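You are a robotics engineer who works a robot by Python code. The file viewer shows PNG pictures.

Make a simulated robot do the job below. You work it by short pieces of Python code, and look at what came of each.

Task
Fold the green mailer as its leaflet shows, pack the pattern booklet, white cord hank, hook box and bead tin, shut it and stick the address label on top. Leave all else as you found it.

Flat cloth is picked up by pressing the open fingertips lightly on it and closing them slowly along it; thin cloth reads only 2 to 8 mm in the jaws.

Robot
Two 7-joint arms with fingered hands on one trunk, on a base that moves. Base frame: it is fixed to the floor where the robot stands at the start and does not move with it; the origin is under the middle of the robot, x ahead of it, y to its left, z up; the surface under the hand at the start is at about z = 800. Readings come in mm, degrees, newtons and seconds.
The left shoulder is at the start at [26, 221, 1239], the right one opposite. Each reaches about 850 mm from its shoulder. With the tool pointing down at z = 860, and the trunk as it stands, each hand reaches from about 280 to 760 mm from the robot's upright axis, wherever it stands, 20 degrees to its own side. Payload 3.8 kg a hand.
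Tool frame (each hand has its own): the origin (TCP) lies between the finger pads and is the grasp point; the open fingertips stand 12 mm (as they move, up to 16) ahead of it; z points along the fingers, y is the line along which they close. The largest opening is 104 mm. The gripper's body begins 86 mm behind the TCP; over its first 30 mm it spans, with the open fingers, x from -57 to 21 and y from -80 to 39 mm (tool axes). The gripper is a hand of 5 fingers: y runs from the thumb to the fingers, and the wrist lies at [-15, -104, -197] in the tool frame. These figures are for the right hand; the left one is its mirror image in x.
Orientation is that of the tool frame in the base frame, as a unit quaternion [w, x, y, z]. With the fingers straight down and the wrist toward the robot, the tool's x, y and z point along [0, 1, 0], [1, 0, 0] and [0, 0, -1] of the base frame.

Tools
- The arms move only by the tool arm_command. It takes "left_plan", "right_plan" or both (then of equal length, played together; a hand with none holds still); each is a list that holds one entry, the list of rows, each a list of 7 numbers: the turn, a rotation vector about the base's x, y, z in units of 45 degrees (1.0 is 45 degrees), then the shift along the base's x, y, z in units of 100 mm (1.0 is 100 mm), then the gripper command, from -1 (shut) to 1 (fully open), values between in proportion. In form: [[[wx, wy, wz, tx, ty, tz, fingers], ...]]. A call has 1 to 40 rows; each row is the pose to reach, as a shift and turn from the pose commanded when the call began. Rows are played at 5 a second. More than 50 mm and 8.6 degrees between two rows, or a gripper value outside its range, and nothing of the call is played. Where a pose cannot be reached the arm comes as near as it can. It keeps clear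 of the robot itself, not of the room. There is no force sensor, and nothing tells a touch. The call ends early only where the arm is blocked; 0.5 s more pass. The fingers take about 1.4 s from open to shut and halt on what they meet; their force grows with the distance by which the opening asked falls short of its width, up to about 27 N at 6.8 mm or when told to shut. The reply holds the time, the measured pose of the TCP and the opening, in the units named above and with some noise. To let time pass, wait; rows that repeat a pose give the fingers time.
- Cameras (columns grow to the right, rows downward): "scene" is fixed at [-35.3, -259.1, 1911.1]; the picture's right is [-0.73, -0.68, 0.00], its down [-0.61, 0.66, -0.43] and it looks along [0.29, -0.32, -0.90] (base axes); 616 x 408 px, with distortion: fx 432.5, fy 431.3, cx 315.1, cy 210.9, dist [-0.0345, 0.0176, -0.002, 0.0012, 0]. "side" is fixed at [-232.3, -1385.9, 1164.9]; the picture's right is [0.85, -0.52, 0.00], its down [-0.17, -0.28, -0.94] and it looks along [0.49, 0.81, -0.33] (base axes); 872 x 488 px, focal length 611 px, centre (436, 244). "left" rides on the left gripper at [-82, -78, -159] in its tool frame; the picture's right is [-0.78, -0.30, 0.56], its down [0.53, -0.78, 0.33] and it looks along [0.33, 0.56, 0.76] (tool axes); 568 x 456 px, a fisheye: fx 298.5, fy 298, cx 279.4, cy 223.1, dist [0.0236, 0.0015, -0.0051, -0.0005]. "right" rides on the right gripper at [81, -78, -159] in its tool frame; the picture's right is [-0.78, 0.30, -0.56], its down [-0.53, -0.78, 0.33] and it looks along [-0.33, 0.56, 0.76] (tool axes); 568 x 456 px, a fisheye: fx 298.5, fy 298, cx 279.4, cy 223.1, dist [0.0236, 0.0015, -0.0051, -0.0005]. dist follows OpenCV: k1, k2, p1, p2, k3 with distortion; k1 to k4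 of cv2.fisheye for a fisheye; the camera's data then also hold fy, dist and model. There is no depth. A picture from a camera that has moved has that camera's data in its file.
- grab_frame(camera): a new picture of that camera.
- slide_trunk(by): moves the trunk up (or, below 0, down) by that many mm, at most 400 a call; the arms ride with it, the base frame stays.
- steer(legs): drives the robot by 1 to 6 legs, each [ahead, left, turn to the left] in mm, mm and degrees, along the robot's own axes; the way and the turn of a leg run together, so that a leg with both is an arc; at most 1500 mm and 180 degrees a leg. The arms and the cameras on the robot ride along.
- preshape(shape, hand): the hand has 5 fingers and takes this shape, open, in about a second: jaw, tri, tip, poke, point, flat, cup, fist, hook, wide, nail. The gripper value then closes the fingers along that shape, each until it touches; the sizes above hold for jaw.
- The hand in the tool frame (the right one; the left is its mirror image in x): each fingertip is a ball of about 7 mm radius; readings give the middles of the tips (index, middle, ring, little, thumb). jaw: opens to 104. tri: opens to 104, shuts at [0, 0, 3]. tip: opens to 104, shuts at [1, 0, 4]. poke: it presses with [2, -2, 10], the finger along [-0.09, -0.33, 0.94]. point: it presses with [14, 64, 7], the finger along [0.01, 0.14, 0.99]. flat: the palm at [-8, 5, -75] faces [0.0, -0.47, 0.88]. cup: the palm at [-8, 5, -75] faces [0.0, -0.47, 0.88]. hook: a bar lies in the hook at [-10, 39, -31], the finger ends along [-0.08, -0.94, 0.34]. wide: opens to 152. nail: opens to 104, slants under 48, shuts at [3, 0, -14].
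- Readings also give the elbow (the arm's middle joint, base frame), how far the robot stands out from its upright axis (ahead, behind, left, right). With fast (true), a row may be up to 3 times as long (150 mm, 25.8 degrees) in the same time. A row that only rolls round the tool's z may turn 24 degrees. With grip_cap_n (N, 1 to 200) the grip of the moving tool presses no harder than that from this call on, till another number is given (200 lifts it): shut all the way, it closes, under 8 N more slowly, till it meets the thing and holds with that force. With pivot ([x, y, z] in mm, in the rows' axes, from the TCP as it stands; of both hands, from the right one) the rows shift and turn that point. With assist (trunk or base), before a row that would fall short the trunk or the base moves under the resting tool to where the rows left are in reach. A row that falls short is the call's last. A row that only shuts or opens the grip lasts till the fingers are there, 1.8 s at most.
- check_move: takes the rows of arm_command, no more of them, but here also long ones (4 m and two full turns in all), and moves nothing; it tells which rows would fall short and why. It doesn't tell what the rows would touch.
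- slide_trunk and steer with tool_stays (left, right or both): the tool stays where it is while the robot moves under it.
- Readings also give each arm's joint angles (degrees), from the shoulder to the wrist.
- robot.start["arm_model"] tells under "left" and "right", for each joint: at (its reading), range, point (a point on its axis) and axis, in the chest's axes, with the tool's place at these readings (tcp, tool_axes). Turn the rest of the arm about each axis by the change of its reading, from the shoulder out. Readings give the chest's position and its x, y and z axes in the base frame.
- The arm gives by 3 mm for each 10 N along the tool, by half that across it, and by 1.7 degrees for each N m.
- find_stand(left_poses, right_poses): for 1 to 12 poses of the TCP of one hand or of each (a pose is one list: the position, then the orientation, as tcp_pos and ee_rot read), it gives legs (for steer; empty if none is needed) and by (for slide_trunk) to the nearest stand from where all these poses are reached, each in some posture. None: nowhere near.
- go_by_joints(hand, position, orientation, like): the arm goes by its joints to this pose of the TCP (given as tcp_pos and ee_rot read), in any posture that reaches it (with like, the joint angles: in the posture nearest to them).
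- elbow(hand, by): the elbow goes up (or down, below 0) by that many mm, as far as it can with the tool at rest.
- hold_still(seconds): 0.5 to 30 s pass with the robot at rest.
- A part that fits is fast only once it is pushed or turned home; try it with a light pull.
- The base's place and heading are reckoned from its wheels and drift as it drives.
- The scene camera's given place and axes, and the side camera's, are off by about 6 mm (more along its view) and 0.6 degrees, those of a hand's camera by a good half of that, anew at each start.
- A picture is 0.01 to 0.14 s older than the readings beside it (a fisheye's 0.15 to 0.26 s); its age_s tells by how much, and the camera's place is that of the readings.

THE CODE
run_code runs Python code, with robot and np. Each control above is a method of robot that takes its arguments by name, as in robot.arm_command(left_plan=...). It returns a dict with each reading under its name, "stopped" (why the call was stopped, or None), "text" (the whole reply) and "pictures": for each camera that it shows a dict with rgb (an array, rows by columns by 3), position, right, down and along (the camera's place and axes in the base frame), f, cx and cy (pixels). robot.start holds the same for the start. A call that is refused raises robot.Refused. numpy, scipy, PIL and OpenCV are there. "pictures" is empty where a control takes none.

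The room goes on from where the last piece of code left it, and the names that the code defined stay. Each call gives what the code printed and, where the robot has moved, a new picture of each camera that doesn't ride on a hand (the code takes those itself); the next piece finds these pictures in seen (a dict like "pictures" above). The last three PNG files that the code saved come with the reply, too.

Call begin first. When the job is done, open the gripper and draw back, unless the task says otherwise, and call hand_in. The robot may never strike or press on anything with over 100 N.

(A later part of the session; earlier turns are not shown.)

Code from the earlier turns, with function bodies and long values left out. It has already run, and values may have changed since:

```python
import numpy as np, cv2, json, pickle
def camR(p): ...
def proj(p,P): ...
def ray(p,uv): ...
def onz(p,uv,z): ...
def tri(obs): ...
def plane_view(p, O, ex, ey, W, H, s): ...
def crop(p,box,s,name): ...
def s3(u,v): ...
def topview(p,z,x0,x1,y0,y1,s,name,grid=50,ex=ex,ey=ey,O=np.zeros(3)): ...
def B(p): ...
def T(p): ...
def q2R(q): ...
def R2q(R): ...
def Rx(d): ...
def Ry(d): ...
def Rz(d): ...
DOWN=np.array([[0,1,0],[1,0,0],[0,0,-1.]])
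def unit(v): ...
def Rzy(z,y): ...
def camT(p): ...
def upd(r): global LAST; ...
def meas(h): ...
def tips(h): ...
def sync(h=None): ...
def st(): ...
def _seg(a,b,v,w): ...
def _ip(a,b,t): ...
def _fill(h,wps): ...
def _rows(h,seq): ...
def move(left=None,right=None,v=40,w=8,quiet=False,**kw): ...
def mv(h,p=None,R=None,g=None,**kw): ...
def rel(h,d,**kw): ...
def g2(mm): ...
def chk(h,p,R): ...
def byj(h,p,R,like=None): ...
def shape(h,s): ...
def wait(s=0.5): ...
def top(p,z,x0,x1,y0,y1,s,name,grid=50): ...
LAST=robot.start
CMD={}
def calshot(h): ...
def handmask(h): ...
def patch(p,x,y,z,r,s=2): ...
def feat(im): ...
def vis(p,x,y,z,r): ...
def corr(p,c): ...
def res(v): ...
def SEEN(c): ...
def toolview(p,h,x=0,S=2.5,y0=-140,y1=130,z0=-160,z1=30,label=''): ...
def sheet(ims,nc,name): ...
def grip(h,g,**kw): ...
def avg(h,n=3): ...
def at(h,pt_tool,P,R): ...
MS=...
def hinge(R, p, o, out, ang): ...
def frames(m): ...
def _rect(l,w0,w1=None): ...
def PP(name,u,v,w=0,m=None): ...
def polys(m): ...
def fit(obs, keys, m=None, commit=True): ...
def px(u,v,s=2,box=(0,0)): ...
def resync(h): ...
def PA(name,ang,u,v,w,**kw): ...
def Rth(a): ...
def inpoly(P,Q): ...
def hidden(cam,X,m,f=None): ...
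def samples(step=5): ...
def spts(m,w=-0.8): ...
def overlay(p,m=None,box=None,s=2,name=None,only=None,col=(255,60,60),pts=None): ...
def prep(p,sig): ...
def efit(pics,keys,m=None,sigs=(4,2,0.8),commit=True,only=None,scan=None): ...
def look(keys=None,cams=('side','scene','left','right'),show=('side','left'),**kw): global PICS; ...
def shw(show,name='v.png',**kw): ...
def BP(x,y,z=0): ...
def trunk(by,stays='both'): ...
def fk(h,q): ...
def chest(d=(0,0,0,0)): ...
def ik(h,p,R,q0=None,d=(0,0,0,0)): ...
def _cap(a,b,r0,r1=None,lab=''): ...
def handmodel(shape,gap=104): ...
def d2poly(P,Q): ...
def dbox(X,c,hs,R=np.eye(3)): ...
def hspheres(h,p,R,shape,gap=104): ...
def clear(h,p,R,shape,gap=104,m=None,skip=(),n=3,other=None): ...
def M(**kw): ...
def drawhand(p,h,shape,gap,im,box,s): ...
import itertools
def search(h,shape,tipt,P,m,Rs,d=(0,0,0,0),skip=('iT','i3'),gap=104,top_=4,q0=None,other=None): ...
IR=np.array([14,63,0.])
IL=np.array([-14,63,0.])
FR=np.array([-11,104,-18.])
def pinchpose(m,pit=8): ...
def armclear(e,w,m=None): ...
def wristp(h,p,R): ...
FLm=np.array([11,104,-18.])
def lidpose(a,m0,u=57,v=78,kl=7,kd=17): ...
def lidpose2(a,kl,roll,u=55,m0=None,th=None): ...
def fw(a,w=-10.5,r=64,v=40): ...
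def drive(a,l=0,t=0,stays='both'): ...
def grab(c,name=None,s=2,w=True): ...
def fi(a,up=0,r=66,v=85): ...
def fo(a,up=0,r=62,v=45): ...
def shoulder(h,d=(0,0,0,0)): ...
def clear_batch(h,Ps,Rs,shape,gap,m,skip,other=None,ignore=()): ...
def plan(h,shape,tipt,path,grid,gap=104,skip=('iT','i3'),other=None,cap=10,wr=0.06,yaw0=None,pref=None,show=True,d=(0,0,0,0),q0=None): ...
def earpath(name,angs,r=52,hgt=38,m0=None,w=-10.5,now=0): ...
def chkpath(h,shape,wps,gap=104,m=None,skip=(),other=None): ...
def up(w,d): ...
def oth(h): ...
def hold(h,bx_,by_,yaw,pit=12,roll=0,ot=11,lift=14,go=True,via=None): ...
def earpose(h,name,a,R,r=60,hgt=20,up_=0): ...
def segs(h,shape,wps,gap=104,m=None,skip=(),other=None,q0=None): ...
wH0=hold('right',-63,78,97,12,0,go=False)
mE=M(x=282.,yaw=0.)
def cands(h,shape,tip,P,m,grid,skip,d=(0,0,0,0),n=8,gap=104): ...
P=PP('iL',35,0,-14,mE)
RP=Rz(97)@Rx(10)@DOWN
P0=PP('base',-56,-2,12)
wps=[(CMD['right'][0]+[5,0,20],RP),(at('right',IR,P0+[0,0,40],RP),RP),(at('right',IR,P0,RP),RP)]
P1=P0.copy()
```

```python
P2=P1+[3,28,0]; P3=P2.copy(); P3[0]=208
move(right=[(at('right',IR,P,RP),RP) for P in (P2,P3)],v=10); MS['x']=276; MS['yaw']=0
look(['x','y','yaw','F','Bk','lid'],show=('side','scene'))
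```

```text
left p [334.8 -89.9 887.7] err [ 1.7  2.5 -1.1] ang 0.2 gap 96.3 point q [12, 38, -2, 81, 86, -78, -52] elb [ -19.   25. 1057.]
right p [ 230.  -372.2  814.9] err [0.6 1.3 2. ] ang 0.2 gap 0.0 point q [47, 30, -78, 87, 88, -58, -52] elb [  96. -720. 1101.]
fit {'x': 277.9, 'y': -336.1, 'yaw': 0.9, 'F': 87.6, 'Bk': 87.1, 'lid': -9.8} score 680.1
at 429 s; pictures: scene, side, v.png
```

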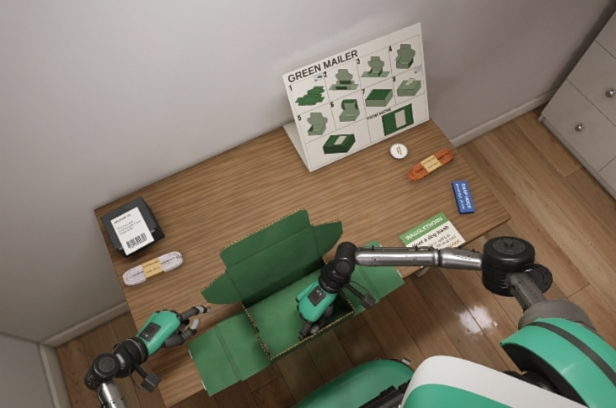

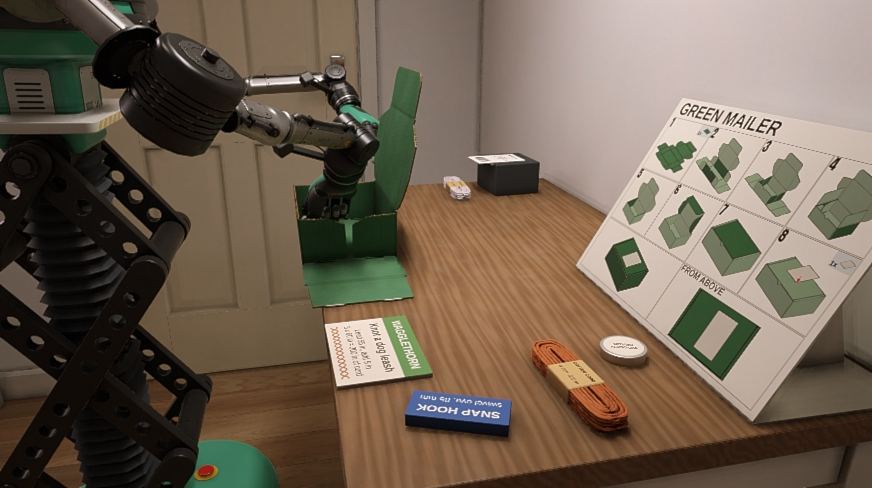

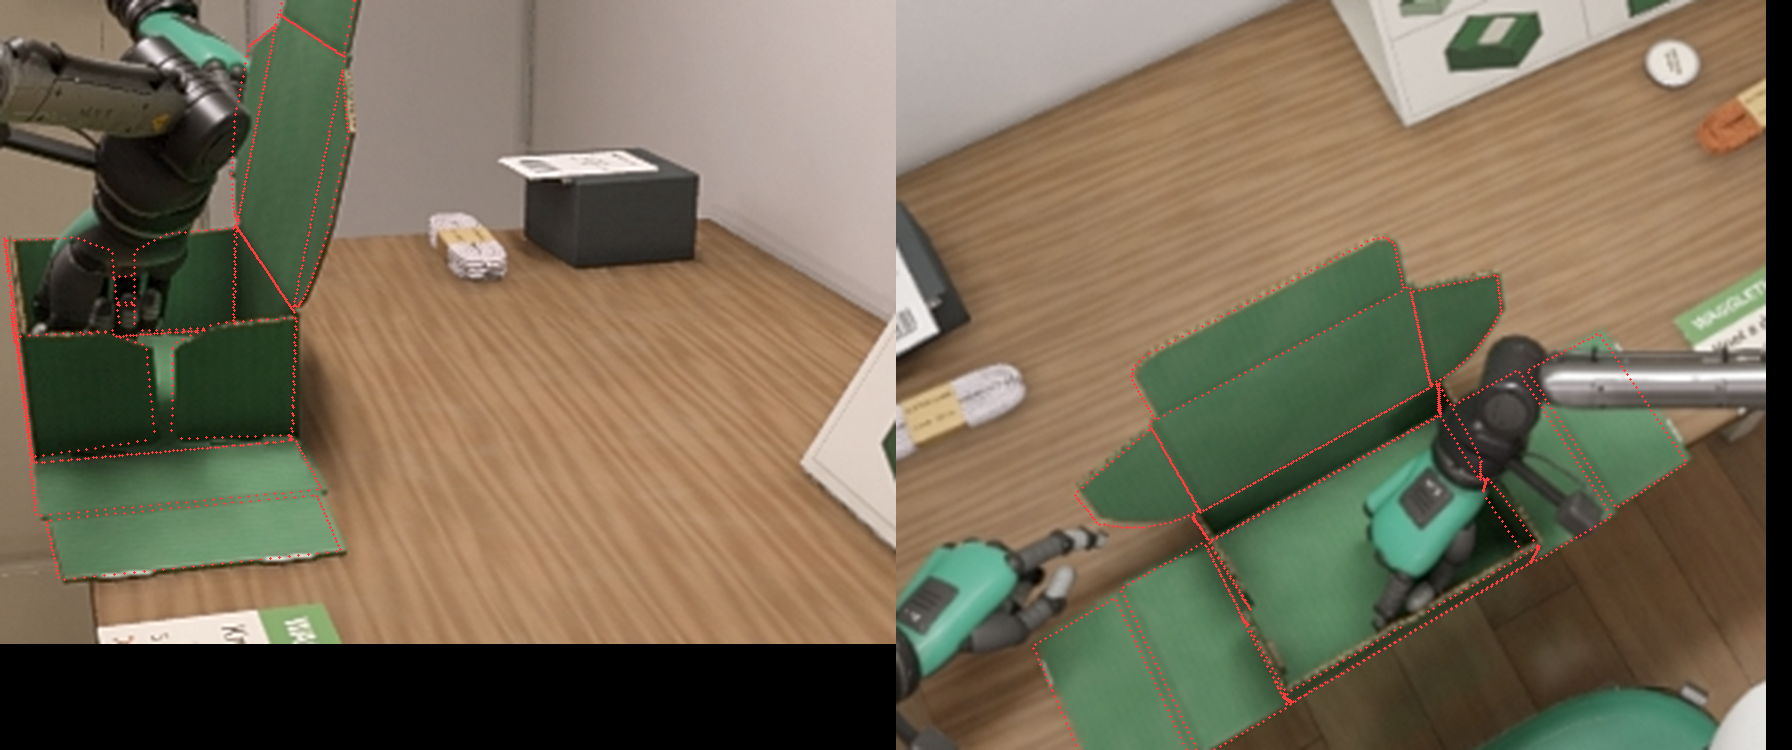

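```python
for a in ((-20,30,90,12,0),(-20,30,85,12,10),(-25,45,90,12,0)): wH=hold('right',*a,go=False)
wH=hold('right',-25,45,90,12,0,go=False); OH=('right',*wH,'point',104)
def sidepath(k,items,m0=None):
    sg=1 if k=='L' else -1; out=[]
    for a,u,v in items:
        m={**(m0 or MS),'o'+k:a}; out.append((PP('o'+k,u,sg*v,-10,m),m))
    return out
SK=('mT','m3','iT','rT','i3','r3')
GS=(range(45,91,15),(20,30,40),(-15,0,15))
sp=sidepath('L',[(8,110,62),(16,110,58),(26,110,45),(40,108,25),(55,104,5),(70,100,-5),(88,96,-5)])
pSL=plan('left','flat',FLm,sp,GS,skip=SK,other=OH,pref=(70,35,0),cap=6)
for w,(P,m) in zip(pSL,sp): print(w[0].round(),P.round(),clear('left',*w,'flat',m=m,n=3))
R0=pSL[0][1]; Ps=sp[0][0].copy(); Ps[2]=787
print(clear('left',at('left',FLm,Ps,R0),R0,'flat',n=4))
```

```text
hold [(13.0, 'base', 't2'), (16.3, 'eBR', 'flange'), (21.6, 'eFR', 't1')] [39, 32, -70, 83, 94, -44, -68] 0
hold [(6.4, 'eBR', 'flange'), (13.1, 'base', 't2'), (15.5, 'dR', 'wrist')] [39, 30, -69, 78, 99, -49, -64] 0
hold [(13.0, 'base', 't2'), (18.1, 'eBR', 'flange'), (21.3, 'eFR', 'flange')] [39, 31, -71, 84, 92, -43, -66] 0
hold [(13.0, 'base', 't2'), (18.1, 'eBR', 'flange'), (21.3, 'eFR', 'flange')] [39, 31, -71, 84, 92, -43, -66] 0
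[45, 40, -15] (2.0, 'iL', 'r2') [-27, 4, 31, 78, 112, -67, -134] e0 (210.0, 'iL')
[45, 40, -15] (2.3, 'iL', 'm2') [-29, 4, 31, 82, 112, -65, -131] e0 (208.3, 'iL')
[60, 40, -15] (5.0, 'iL', 'm2') [-22, 15, 26, 76, 110, -75, -127] e0 (158.5, 'table')
[60, 40, -15] (8.6, 'iL', 'm2') [-22, 14, 25, 82, 109, -72, -122] e0 (143.0, 'table')
[60, 40, -15] (10.6, 'iL', 'i2') [-22, 14, 23, 88, 106, -68, -117] e0 (129.2, 'table')
[60, 40, -15] (10.0, 'iL', 'i2') [-22, 12, 21, 92, 104, -65, -114] e0 (125.7, 'table')
[60, 40, -15] (8.3, 'iL', 'i2') [-23, 10, 18, 96, 101, -62, -113] e0 (128.0, 'table')
[160. -67. 726.] [ 212. -109.  809.] [(-0.3, 'iL', 'm3'), (9.7, 'table', 'rT'), (13.3, 'sL', 'iT')]
[164. -69. 742.] [ 216. -111.  824.] [(0.0, 'iL', 'mT'), (10.1, 'sL', 'iT'), (14.6, 'oL', 'iT')]
[190. -62. 760.] [ 230. -116.  842.] [(-0.0, 'iL', 'mT'), (12.1, 'sL', 'iT'), (17.7, 'oL', 'iT')]
[210. -76. 782.] [ 250. -130.  865.] [(0.0, 'iL', 'mT'), (8.1, 'sL', 'iT'), (13.6, 'oL', 'iT')]
[231. -98. 800.] [ 270. -152.  882.] [(0.0, 'iL', 'mT'), (2.9, 'sL', 'iT'), (8.1, 'oL', 'iT')]
[ 241. -122.  810.] [ 280. -176.  893.] [(-1.9, 'iL', 'iT'), (-1.5, 'sL', 'iT'), (3.2, 'oL', 'iT')]
[ 242. -152.  815.] [ 281. -206.  897.] [(-5.3, 'iL', 'iT'), (-5.3, 'sL', 'iT'), (-0.9, 'oL', 'iT')]
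[(3.5, 'iL', 'r3'), (6.4, 'table', 'rT'), (19.5, 'sL', 'mT'), (23.6, 'oL', 'iT')]
at 429 s; pictures: none, as the robot has not moved
```

```python
def RR(h,y,p,r,yaw0=None):
    sg=1 if h=='right' else -1; return Rz((MS['yaw'] if yaw0 is None else yaw0)+sg*y)@Ry(-p)@Rx(sg*r)@DOWN
ORI=[(45,40,-10),(45,40,-10),(55,38,-8),(65,35,-5),(72,32,0),(78,30,0),(82,30,0)]
pSL=[(at('left',FLm,P,RR('left',*o)),RR('left',*o)) for (P,m),o in zip(sp,ORI)]
for w,(P,m) in zip(pSL,sp): print(clear('left',*w,'flat',m=m,n=3), ik('left',*w)[0].round(), ik('left',*w)[1])
R0=pSL[0][1]; Ps=sp[0][0].copy(); Ps[2]=786
wS=(at('left',FLm,Ps,R0),R0)
wA=up(wS,[-45,10,130]); wB=up(wS,[-40,10,0])
segs('left','point',[up(CMD['left'],[-60,30,10])])
segs('left','flat',[up(CMD['left'],[-60,30,10]),wA,wB,wS])
print(chk('left',*wB))
segs('right','point',[up(CMD['right'],[12,0,10]),up(wH,[0,0,14])])
```

```text
[(-0.4, 'iL', 'm3'), (7.9, 'table', 'rT'), (13.2, 'sL', 'iT')] [ -25.    5.   33.   76.  108.  -71. -128.] 0.010890648758822168
[(0.0, 'iL', 'mT'), (10.1, 'sL', 'iT'), (14.7, 'oL', 'iT')] [ -28.    7.   30.   81.  111.  -68. -126.] 0.02093471232240207
[(-0.0, 'iL', 'mT'), (11.0, 'sL', 'iT'), (17.0, 'oL', 'iT')] [ -24.   16.   26.   80.  108.  -73. -119.] 0.01688181081369392
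[(0.0, 'iL', 'mT'), (12.5, 'sL', 'iT'), (18.7, 'oL', 'iT')] [ -17.   23.   21.   79.  104.  -79. -111.] 0.004166502172558698
[(0.0, 'iL', 'mT'), (11.1, 'sL', 'mT'), (17.9, 'oL', 'mT')] [  -8.   30.   13.   77.  102.  -84. -103.] 0.027060054200340855
[(-0.0, 'iL', 'mT'), (7.6, 'sL', 'mT'), (14.2, 'oL', 'mT')] [  -3.   31.    8.   77.   99.  -86. -100.] 0.00223539213000809
[(0.0, 'iL', 'mT'), (4.4, 'sL', 'mT'), (10.5, 'oL', 'mT')] [ -0.  30.   4.  78.  98. -86. -99.] 0.0021484227460062664
  [273, -62, 899] (24.2, 'dL', 'i2') [-3, 41, 10, 92, 90, -80, -52] e0 (231.4, 'table')
  [273, -62, 899] (5.1, 'dL', 'iT') [-3, 41, 10, 92, 90, -80, -52] e0 (231.4, 'table')
  [114, -58, 834] (35.2, 'dL', 'mT') [-39, -2, 41, 104, 107, -75, -113] e0 (273.2, 'table')
  [119, -58, 704] (17.3, 'iL', 'rT') [-24, 3, 38, 69, 106, -78, -134] e0 (244.4, 'table')
  [159, -68, 704] (4.9, 'iL', 'r2') [-20, 3, 36, 69, 104, -75, -132] e0 (203.7, 'table')
every row is in reach
left fingertips at the last pose, as now bent (base frame): [[108.0, -141.0, 741.0], [77.0, -54.0, 743.0], [87.0, -42.0, 748.0], [94.0, -32.0, 752.0], [82.0, -109.0, 741.0]]
  [241, -373, 823] (5.1, 'F', 'iT') [48, 30, -77, 86, 89, -59, -52] e0 (51.1, 'dR')
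  [267, -353, 811] (14.0, 'base', 'iT') [40, 32, -71, 86, 92, -43, -63] e0 (59.9, 'dR')
at 429 s; pictures: scene, side
```

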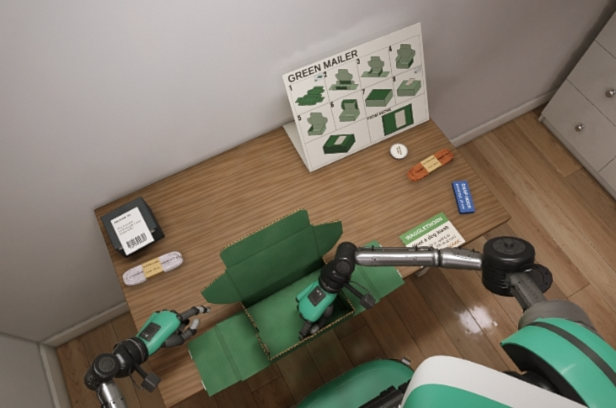

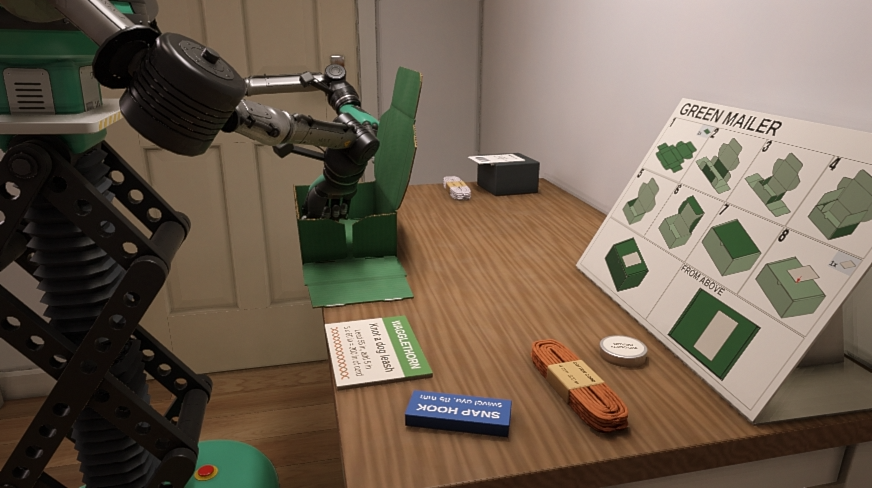

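```python
ok=move(left=[up(CMD['left'],[-110,45,0])],right=[up(CMD['right'],[12,0,10])],quiet=True)
shape('left','flat')
ok=ok and move(left=[wA,wB],right=[up(wH,[0,0,14]),up(wH,[0,0,-8])],v=25)
print(np.round(tips('left')))
look(['x','y','yaw'],show=('left','right'))
```

```text
left p [120.2 -56.1 703.3] err [ 1.3  1.8 -0.8] ang 0.3 gap 96.3 flat q [-29, 13, 24, 68, 123, -69, -138] elb [-211.  -76. 1028.]
right p [ 267.6 -351.9  793.7] err [0.5 1.  4.5] ang 0.7 gap 0.0 point q [39, 31, -72, 83, 94, -42, -67] elb [  68. -718. 1077.]
[[ 151. -108.  783.]
 [ 173.  -98.  788.]
 [ 179.  -76.  789.]
 [ 174.  -42.  787.]
 [ 100. -102.  770.]]
fit {'x': 278.7, 'y': -338.7, 'yaw': 0.8} score 573.6
at 435 s; pictures: scene, side, v.png
```

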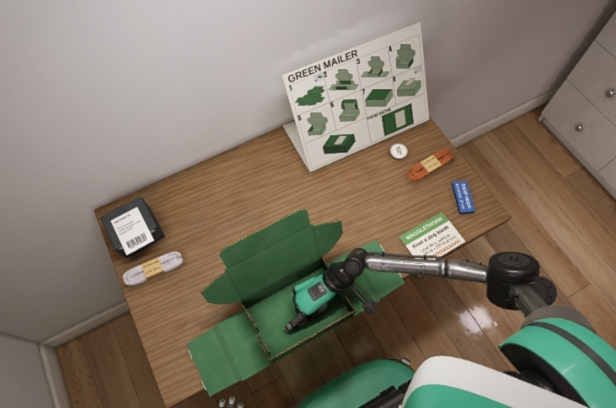

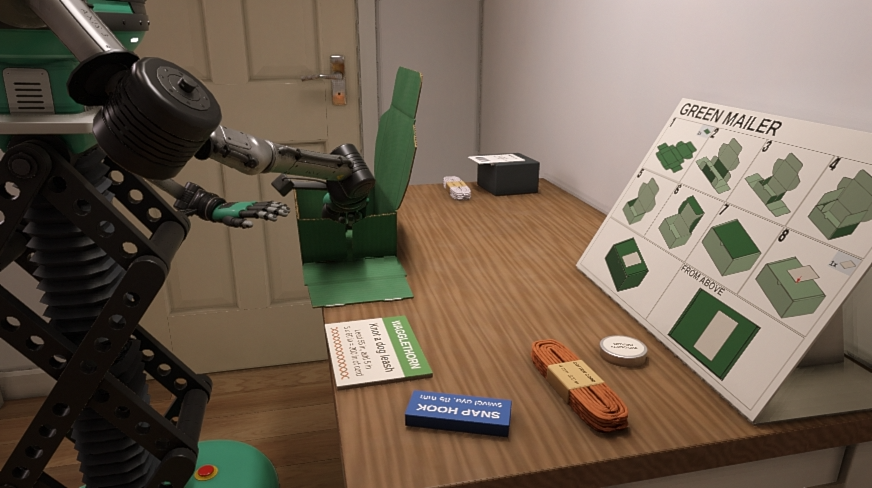

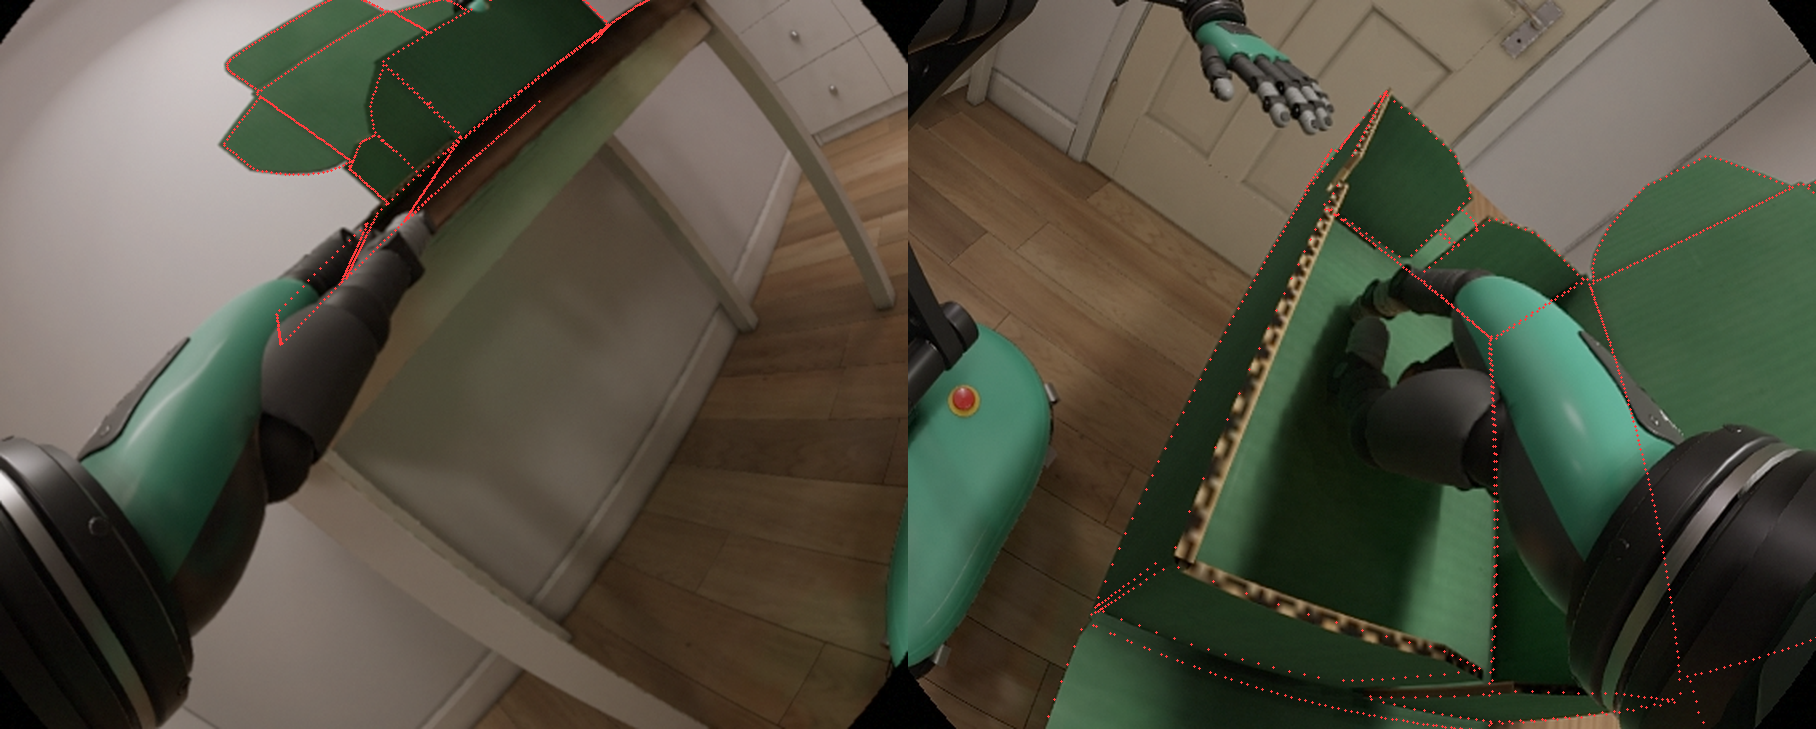

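```python
wS=up(wS,[-1.5,0,-1])
move(left=[wS,up(pSL[0],[-1.5,0,0]),pSL[1],pSL[2]],v=10,w=4); MS['oL']=24
look(['x','y','yaw','oL','iL'],show=('side','scene','left','right'))
```

```text
left p [183.1 -65.  761.7] err [ 1.3 -0.6 -1.4] ang 0.2 gap 96.3 flat q [-26, 23, 18, 80, 118, -67, -122] elb [-192.  -31. 1036.]
right p [ 267.1 -349.9  794.4] err [-0.1  3.   5.2] ang 0.9 gap 0.1 point q [39, 31, -72, 83, 94, -42, -67] elb [  75. -724. 1076.]
fit {'x': 278.8, 'y': -338.6, 'yaw': 0.7, 'oL': 26.2, 'iL': 3.4} score 640.4
at 438 s; pictures: scene, side, v.png
```

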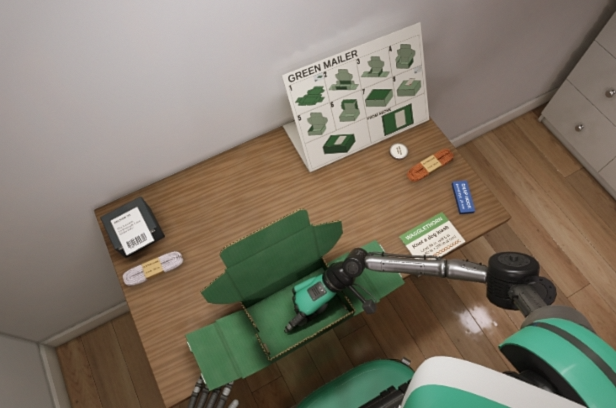

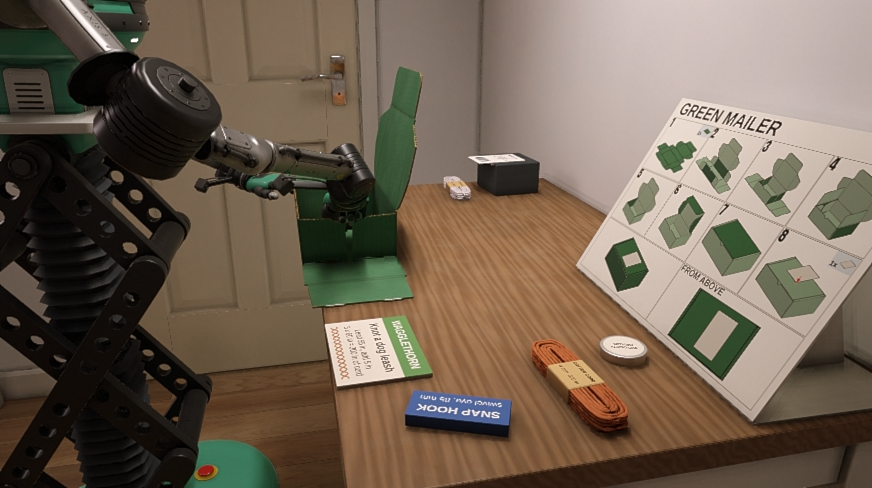

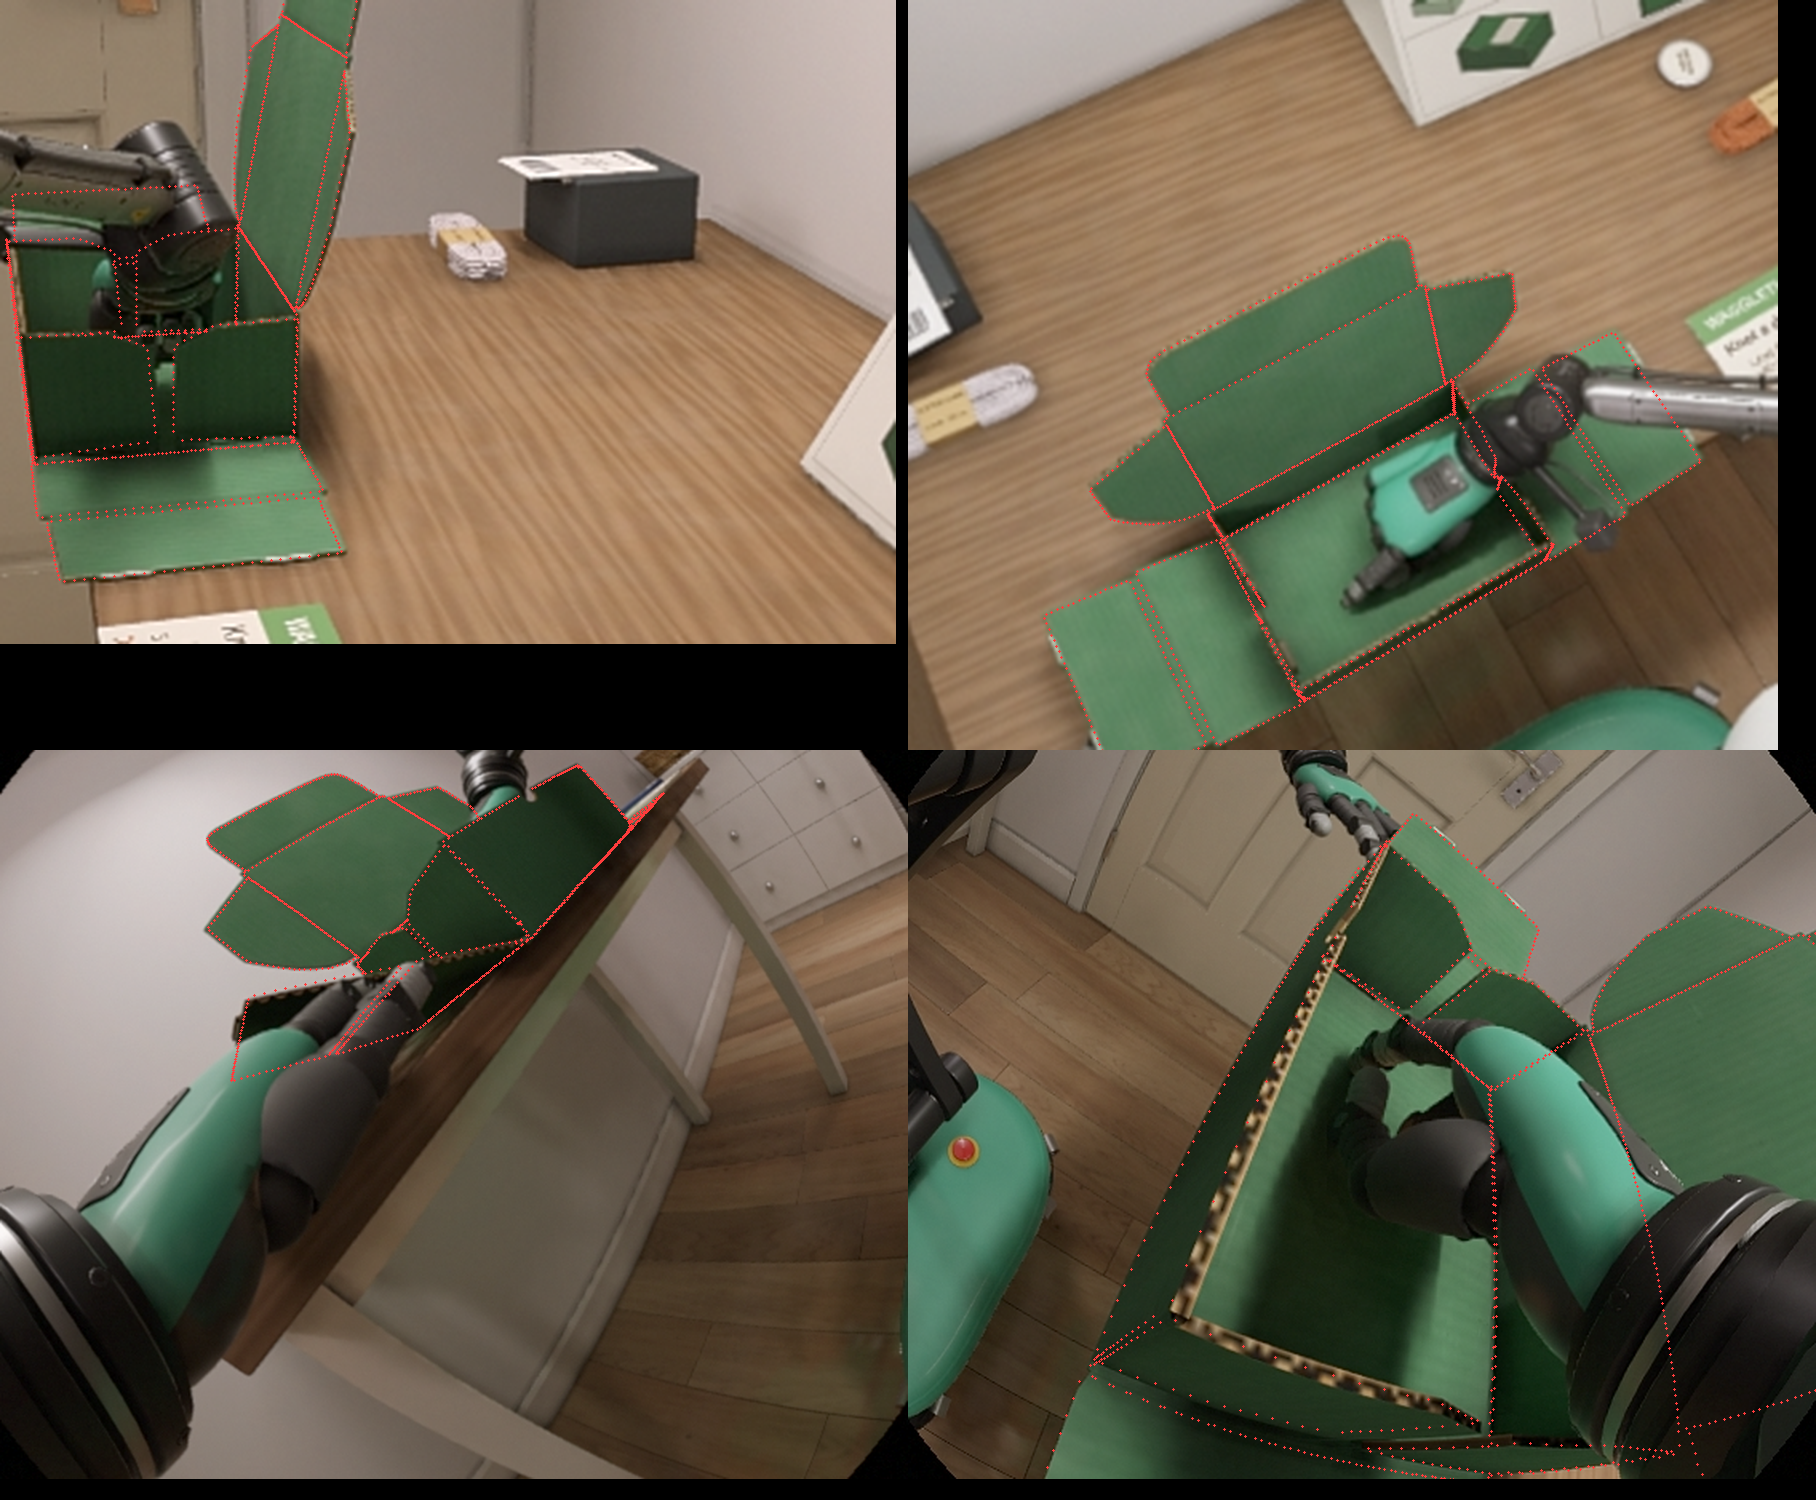

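```python
move(left=pSL[3:],v=12,w=4); MS['oL']=87
look(['x','y','yaw','oL','iL','sL','F','Bk'],show=('side','scene','left','right'))
```

```text
left p [ 260.6 -127.1  828.9] err [ 3.1  0.8 -0.9] ang 0.3 gap 0.0 flat q [1, 37, -4, 77, 107, -81, -101] elb [ -65.   23. 1051.]
right p [ 267.2 -349.8  794.5] err [-0.   3.1  5.3] ang 0.9 gap 0.1 point q [39, 30, -72, 82, 94, -42, -67] elb [  69. -720. 1075.]
fit {'x': 277.8, 'y': -337.1, 'yaw': 0.5, 'oL': 93.0, 'iL': -1.8, 'sL': -4.7, 'F': 89.9, 'Bk': 87.1} score 679.6
at 442 s; pictures: scene, side, v.png
```

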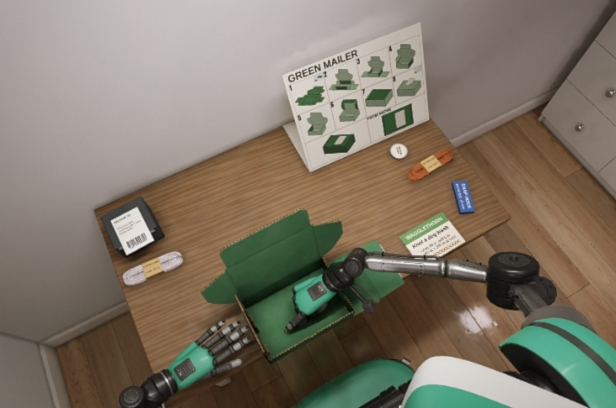

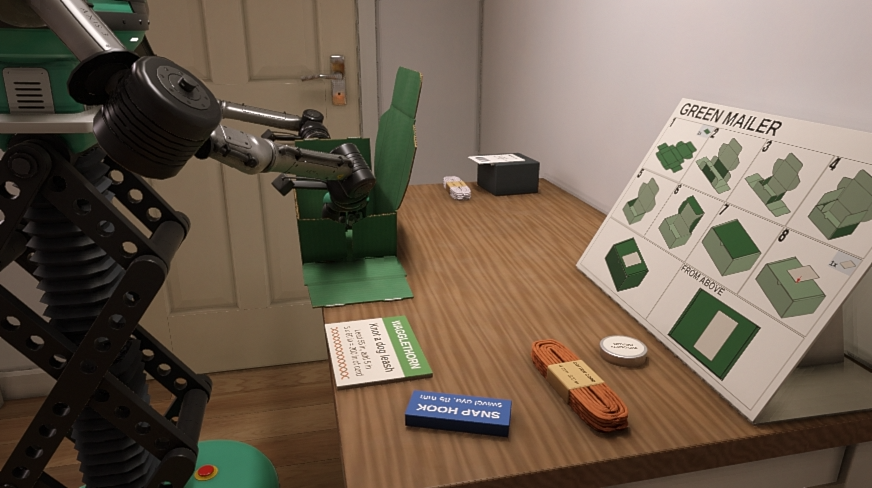

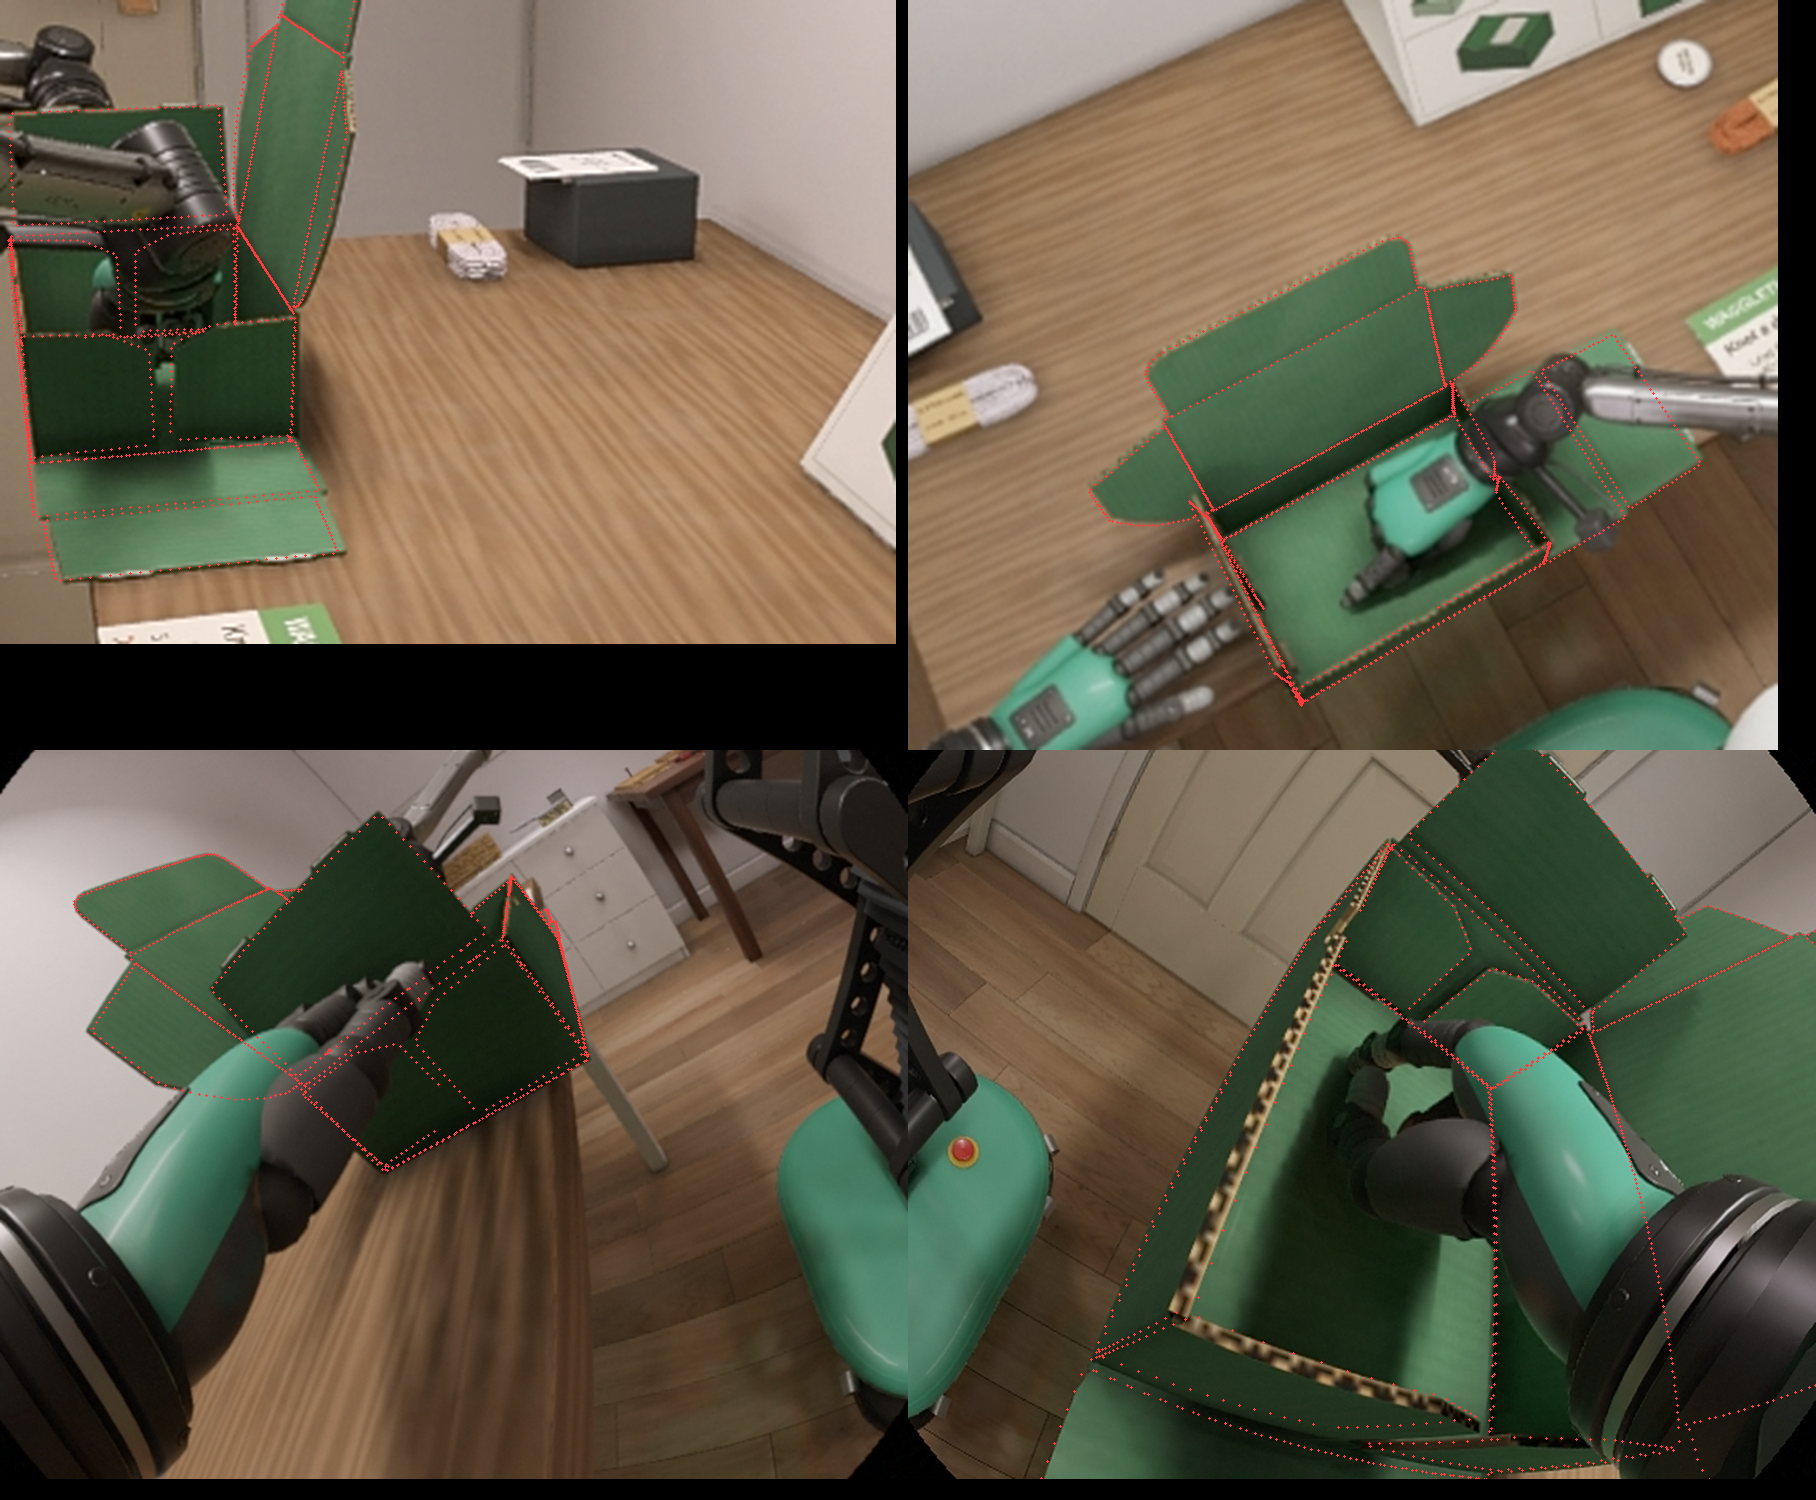

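```python
move(left=[pSL[5],pSL[4],up(pSL[4],[0,40,-15]),up(pSL[4],[0,75,-15])],v=20,quiet=True); MS.update(oL=55,iL=0,sL=0)
look(['x','y','yaw','oL','F','Bk','eFL','eBL'],show=('scene','left'),scan={'oL':range(40,70,2)})
def mth(k,th,o=90,m0=None): return {**(m0 or MS),'o'+k:o,'s'+k:th/2,'i'+k:th/2}
for a in ((-20,20,90,12,0),(-20,15,90,8,0),(-20,10,90,8,0),(-20,10,90,4,0)):
    w=hold('right',*a,go=False); print('  ',min(clear('right',*w,'point',m=mth('L',th),n=1,skip=('t2','i3','iT'))[0] for th in range(60,181,10)),min([c for c in clear('right',*w,'point',m=mth('L',th),n=30) if c[1]=='iL'][0] for th in range(60,181,10)))
def rollpose(h,th,r,zt,pit=None,gap=None,o=90,xr=-10,yt=127.5,m0=None):
    k='L' if h=='left' else 'R'; sg=1 if k=='L' else -1; m=mth(k,th,o,m0); Rb,pb=frames(m)['base']
    F=(PP('i'+k,r,0,-10,m)-pb)@Rb; F[0]=xr; F[1]*=sg
    if pit is None:
        d=F-np.array([xr,yt,zt]); pit=np.degrees(np.arctan2(d[2],-d[1])); gap=np.clip((np.linalg.norm(d)-15)*104/103,0,104)
    R=RR(h,90,pit,0,m['yaw']); F[1]*=sg; o_=gap/104
    tip=np.array([0,7+52*o_,4+5*4*o_*(1-o_)])
    return pb+Rb@F-R@tip,R,g2(gap),m,pit,gap
def rollplan(h,other):
    L=[rollpose(h,0,55,0,45,80,o=48),rollpose(h,0,55,0,45,80,o=70),rollpose(h,0,55,0,45,80),rollpose(h,25,55,0,45,80),rollpose(h,50,55,0,42,80),rollpose(h,70,55,45),rollpose(h,90,55,45),rollpose(h,110,55,45),rollpose(h,130,55,42),rollpose(h,150,52,38),rollpose(h,165,48,35),rollpose(h,180,45,33)]
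    q=None; k='L' if h=='left' else 'R'
    for p,R,g,m,pit,gap in L:
        q,e,pts=ik(h,p,R,q); print(m['s'+k]*2,p.round().astype(int).tolist(),'pit%d gap%d'%(pit,gap),clear(h,p,R,'jaw',gap,m,('iT','mT','rT','tT'),2,other),q.round().astype(int).tolist(),'e%d'%e)
    return L
wH=hold('right',-20,15,90,8,0,go=False)
RL=rollplan('left',('right',*wH,'point',104))
```

```text
fit {'x': 277.7, 'y': -337.1, 'yaw': 0.5, 'oL': 55.0, 'F': 89.9, 'Bk': 87.1, 'eFL': 88.3, 'eBL': 94.0} score 647.4
hold [(13.0, 'base', 't2'), (13.5, 'eFR', 't1'), (14.9, 'eBR', 'palm')] [39, 34, -70, 84, 96, -44, -69] 0
   (3.3, 'table', 'iT') (28.5, 'iL', 'i2')
hold [(15.4, 'base', 'i2'), (15.7, 'eFR', 't1'), (21.8, 'eBR', 't1')] [41, 35, -73, 86, 91, -44, -62] 0
   (3.3, 'table', 'iT') (31.7, 'iL', 'i2')
hold [(11.2, 'eFR', 't1'), (15.4, 'base', 'i2'), (17.8, 'eBR', 't1')] [41, 35, -73, 86, 91, -45, -63] 0
   (3.3, 'table', 'iT') (36.1, 'iL', 'i2')
hold [(15.7, 'base', 'i2'), (17.4, 'eFR', 't1'), (24.7, 'eBR', 't1')] [43, 35, -74, 88, 86, -46, -56] 0
   (3.3, 'table', 'iT') (34.1, 'iL', 'i2')
hold [(15.4, 'base', 'i2'), (15.7, 'eFR', 't1'), (21.8, 'eBR', 't1')] [41, 35, -73, 86, 91, -44, -62] 0
0.0 [265, -80, 873] pit45 gap80 [(-6.8, 'iL', 'm2'), (30.7, 'table', 'tT')] [16, 36, -4, 53, 115, -105, -111] e0
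0.0 [266, -124, 904] pit45 gap80 [(1.5, 'iL', 'm3'), (53.1, 'dL', 'lT')] [9, 36, -2, 70, 117, -98, -102] e0
0.0 [266, -172, 915] pit45 gap80 [(4.7, 'iL', 'm3'), (52.8, 'dL', 'l1')] [6, 33, -3, 79, 115, -92, -97] e0
25.0 [266, -198, 913] pit45 gap80 [(7.7, 'iL', 'm3'), (48.1, 'oL', 't3')] [6, 32, -4, 81, 114, -89, -95] e0
50.0 [267, -219, 903] pit42 gap80 [(9.1, 'iL', 'm3'), (28.2, 'oL', 't3')] [5, 31, -7, 84, 110, -86, -94] e0
70.0 [267, -235, 886] pit46 gap75 [(8.6, 'oL', 't3'), (9.5, 'iL', 'm3')] [6, 27, -8, 79, 111, -87, -99] e0
90.0 [267, -240, 878] pit33 gap69 [(6.7, 'oL', 't3'), (7.9, 'eFL', 't3')] [6, 30, -11, 88, 101, -80, -90] e0
110.0 [267, -242, 870] pit20 gap60 [(4.3, 'oL', 't3'), (5.5, 'eFL', 't3')] [7, 33, -16, 95, 89, -77, -80] e0
130.0 [267, -240, 859] pit8 gap49 [(2.1, 'oL', 't3'), (3.2, 'eFL', 't3')] [10, 35, -21, 99, 78, -76, -71] e0
150.0 [267, -235, 850] pit0 gap35 [(0.8, 'oL', 't3'), (1.9, 'eFL', 't3')] [12, 35, -25, 101, 70, -77, -65] e0
165.0 [267, -229, 845] pit-1 gap22 [(0.9, 'oL', 't3'), (2.1, 'eFL', 't3')] [12, 35, -25, 100, 68, -78, -65] e0
180.0 [267, -223, 842] pit-1 gap10 [(1.4, 'oL', 't3'), (2.6, 'eFL', 't3')] [12, 36, -25, 100, 69, -77, -66] e0
at 445 s; pictures: scene, side, v.png
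```

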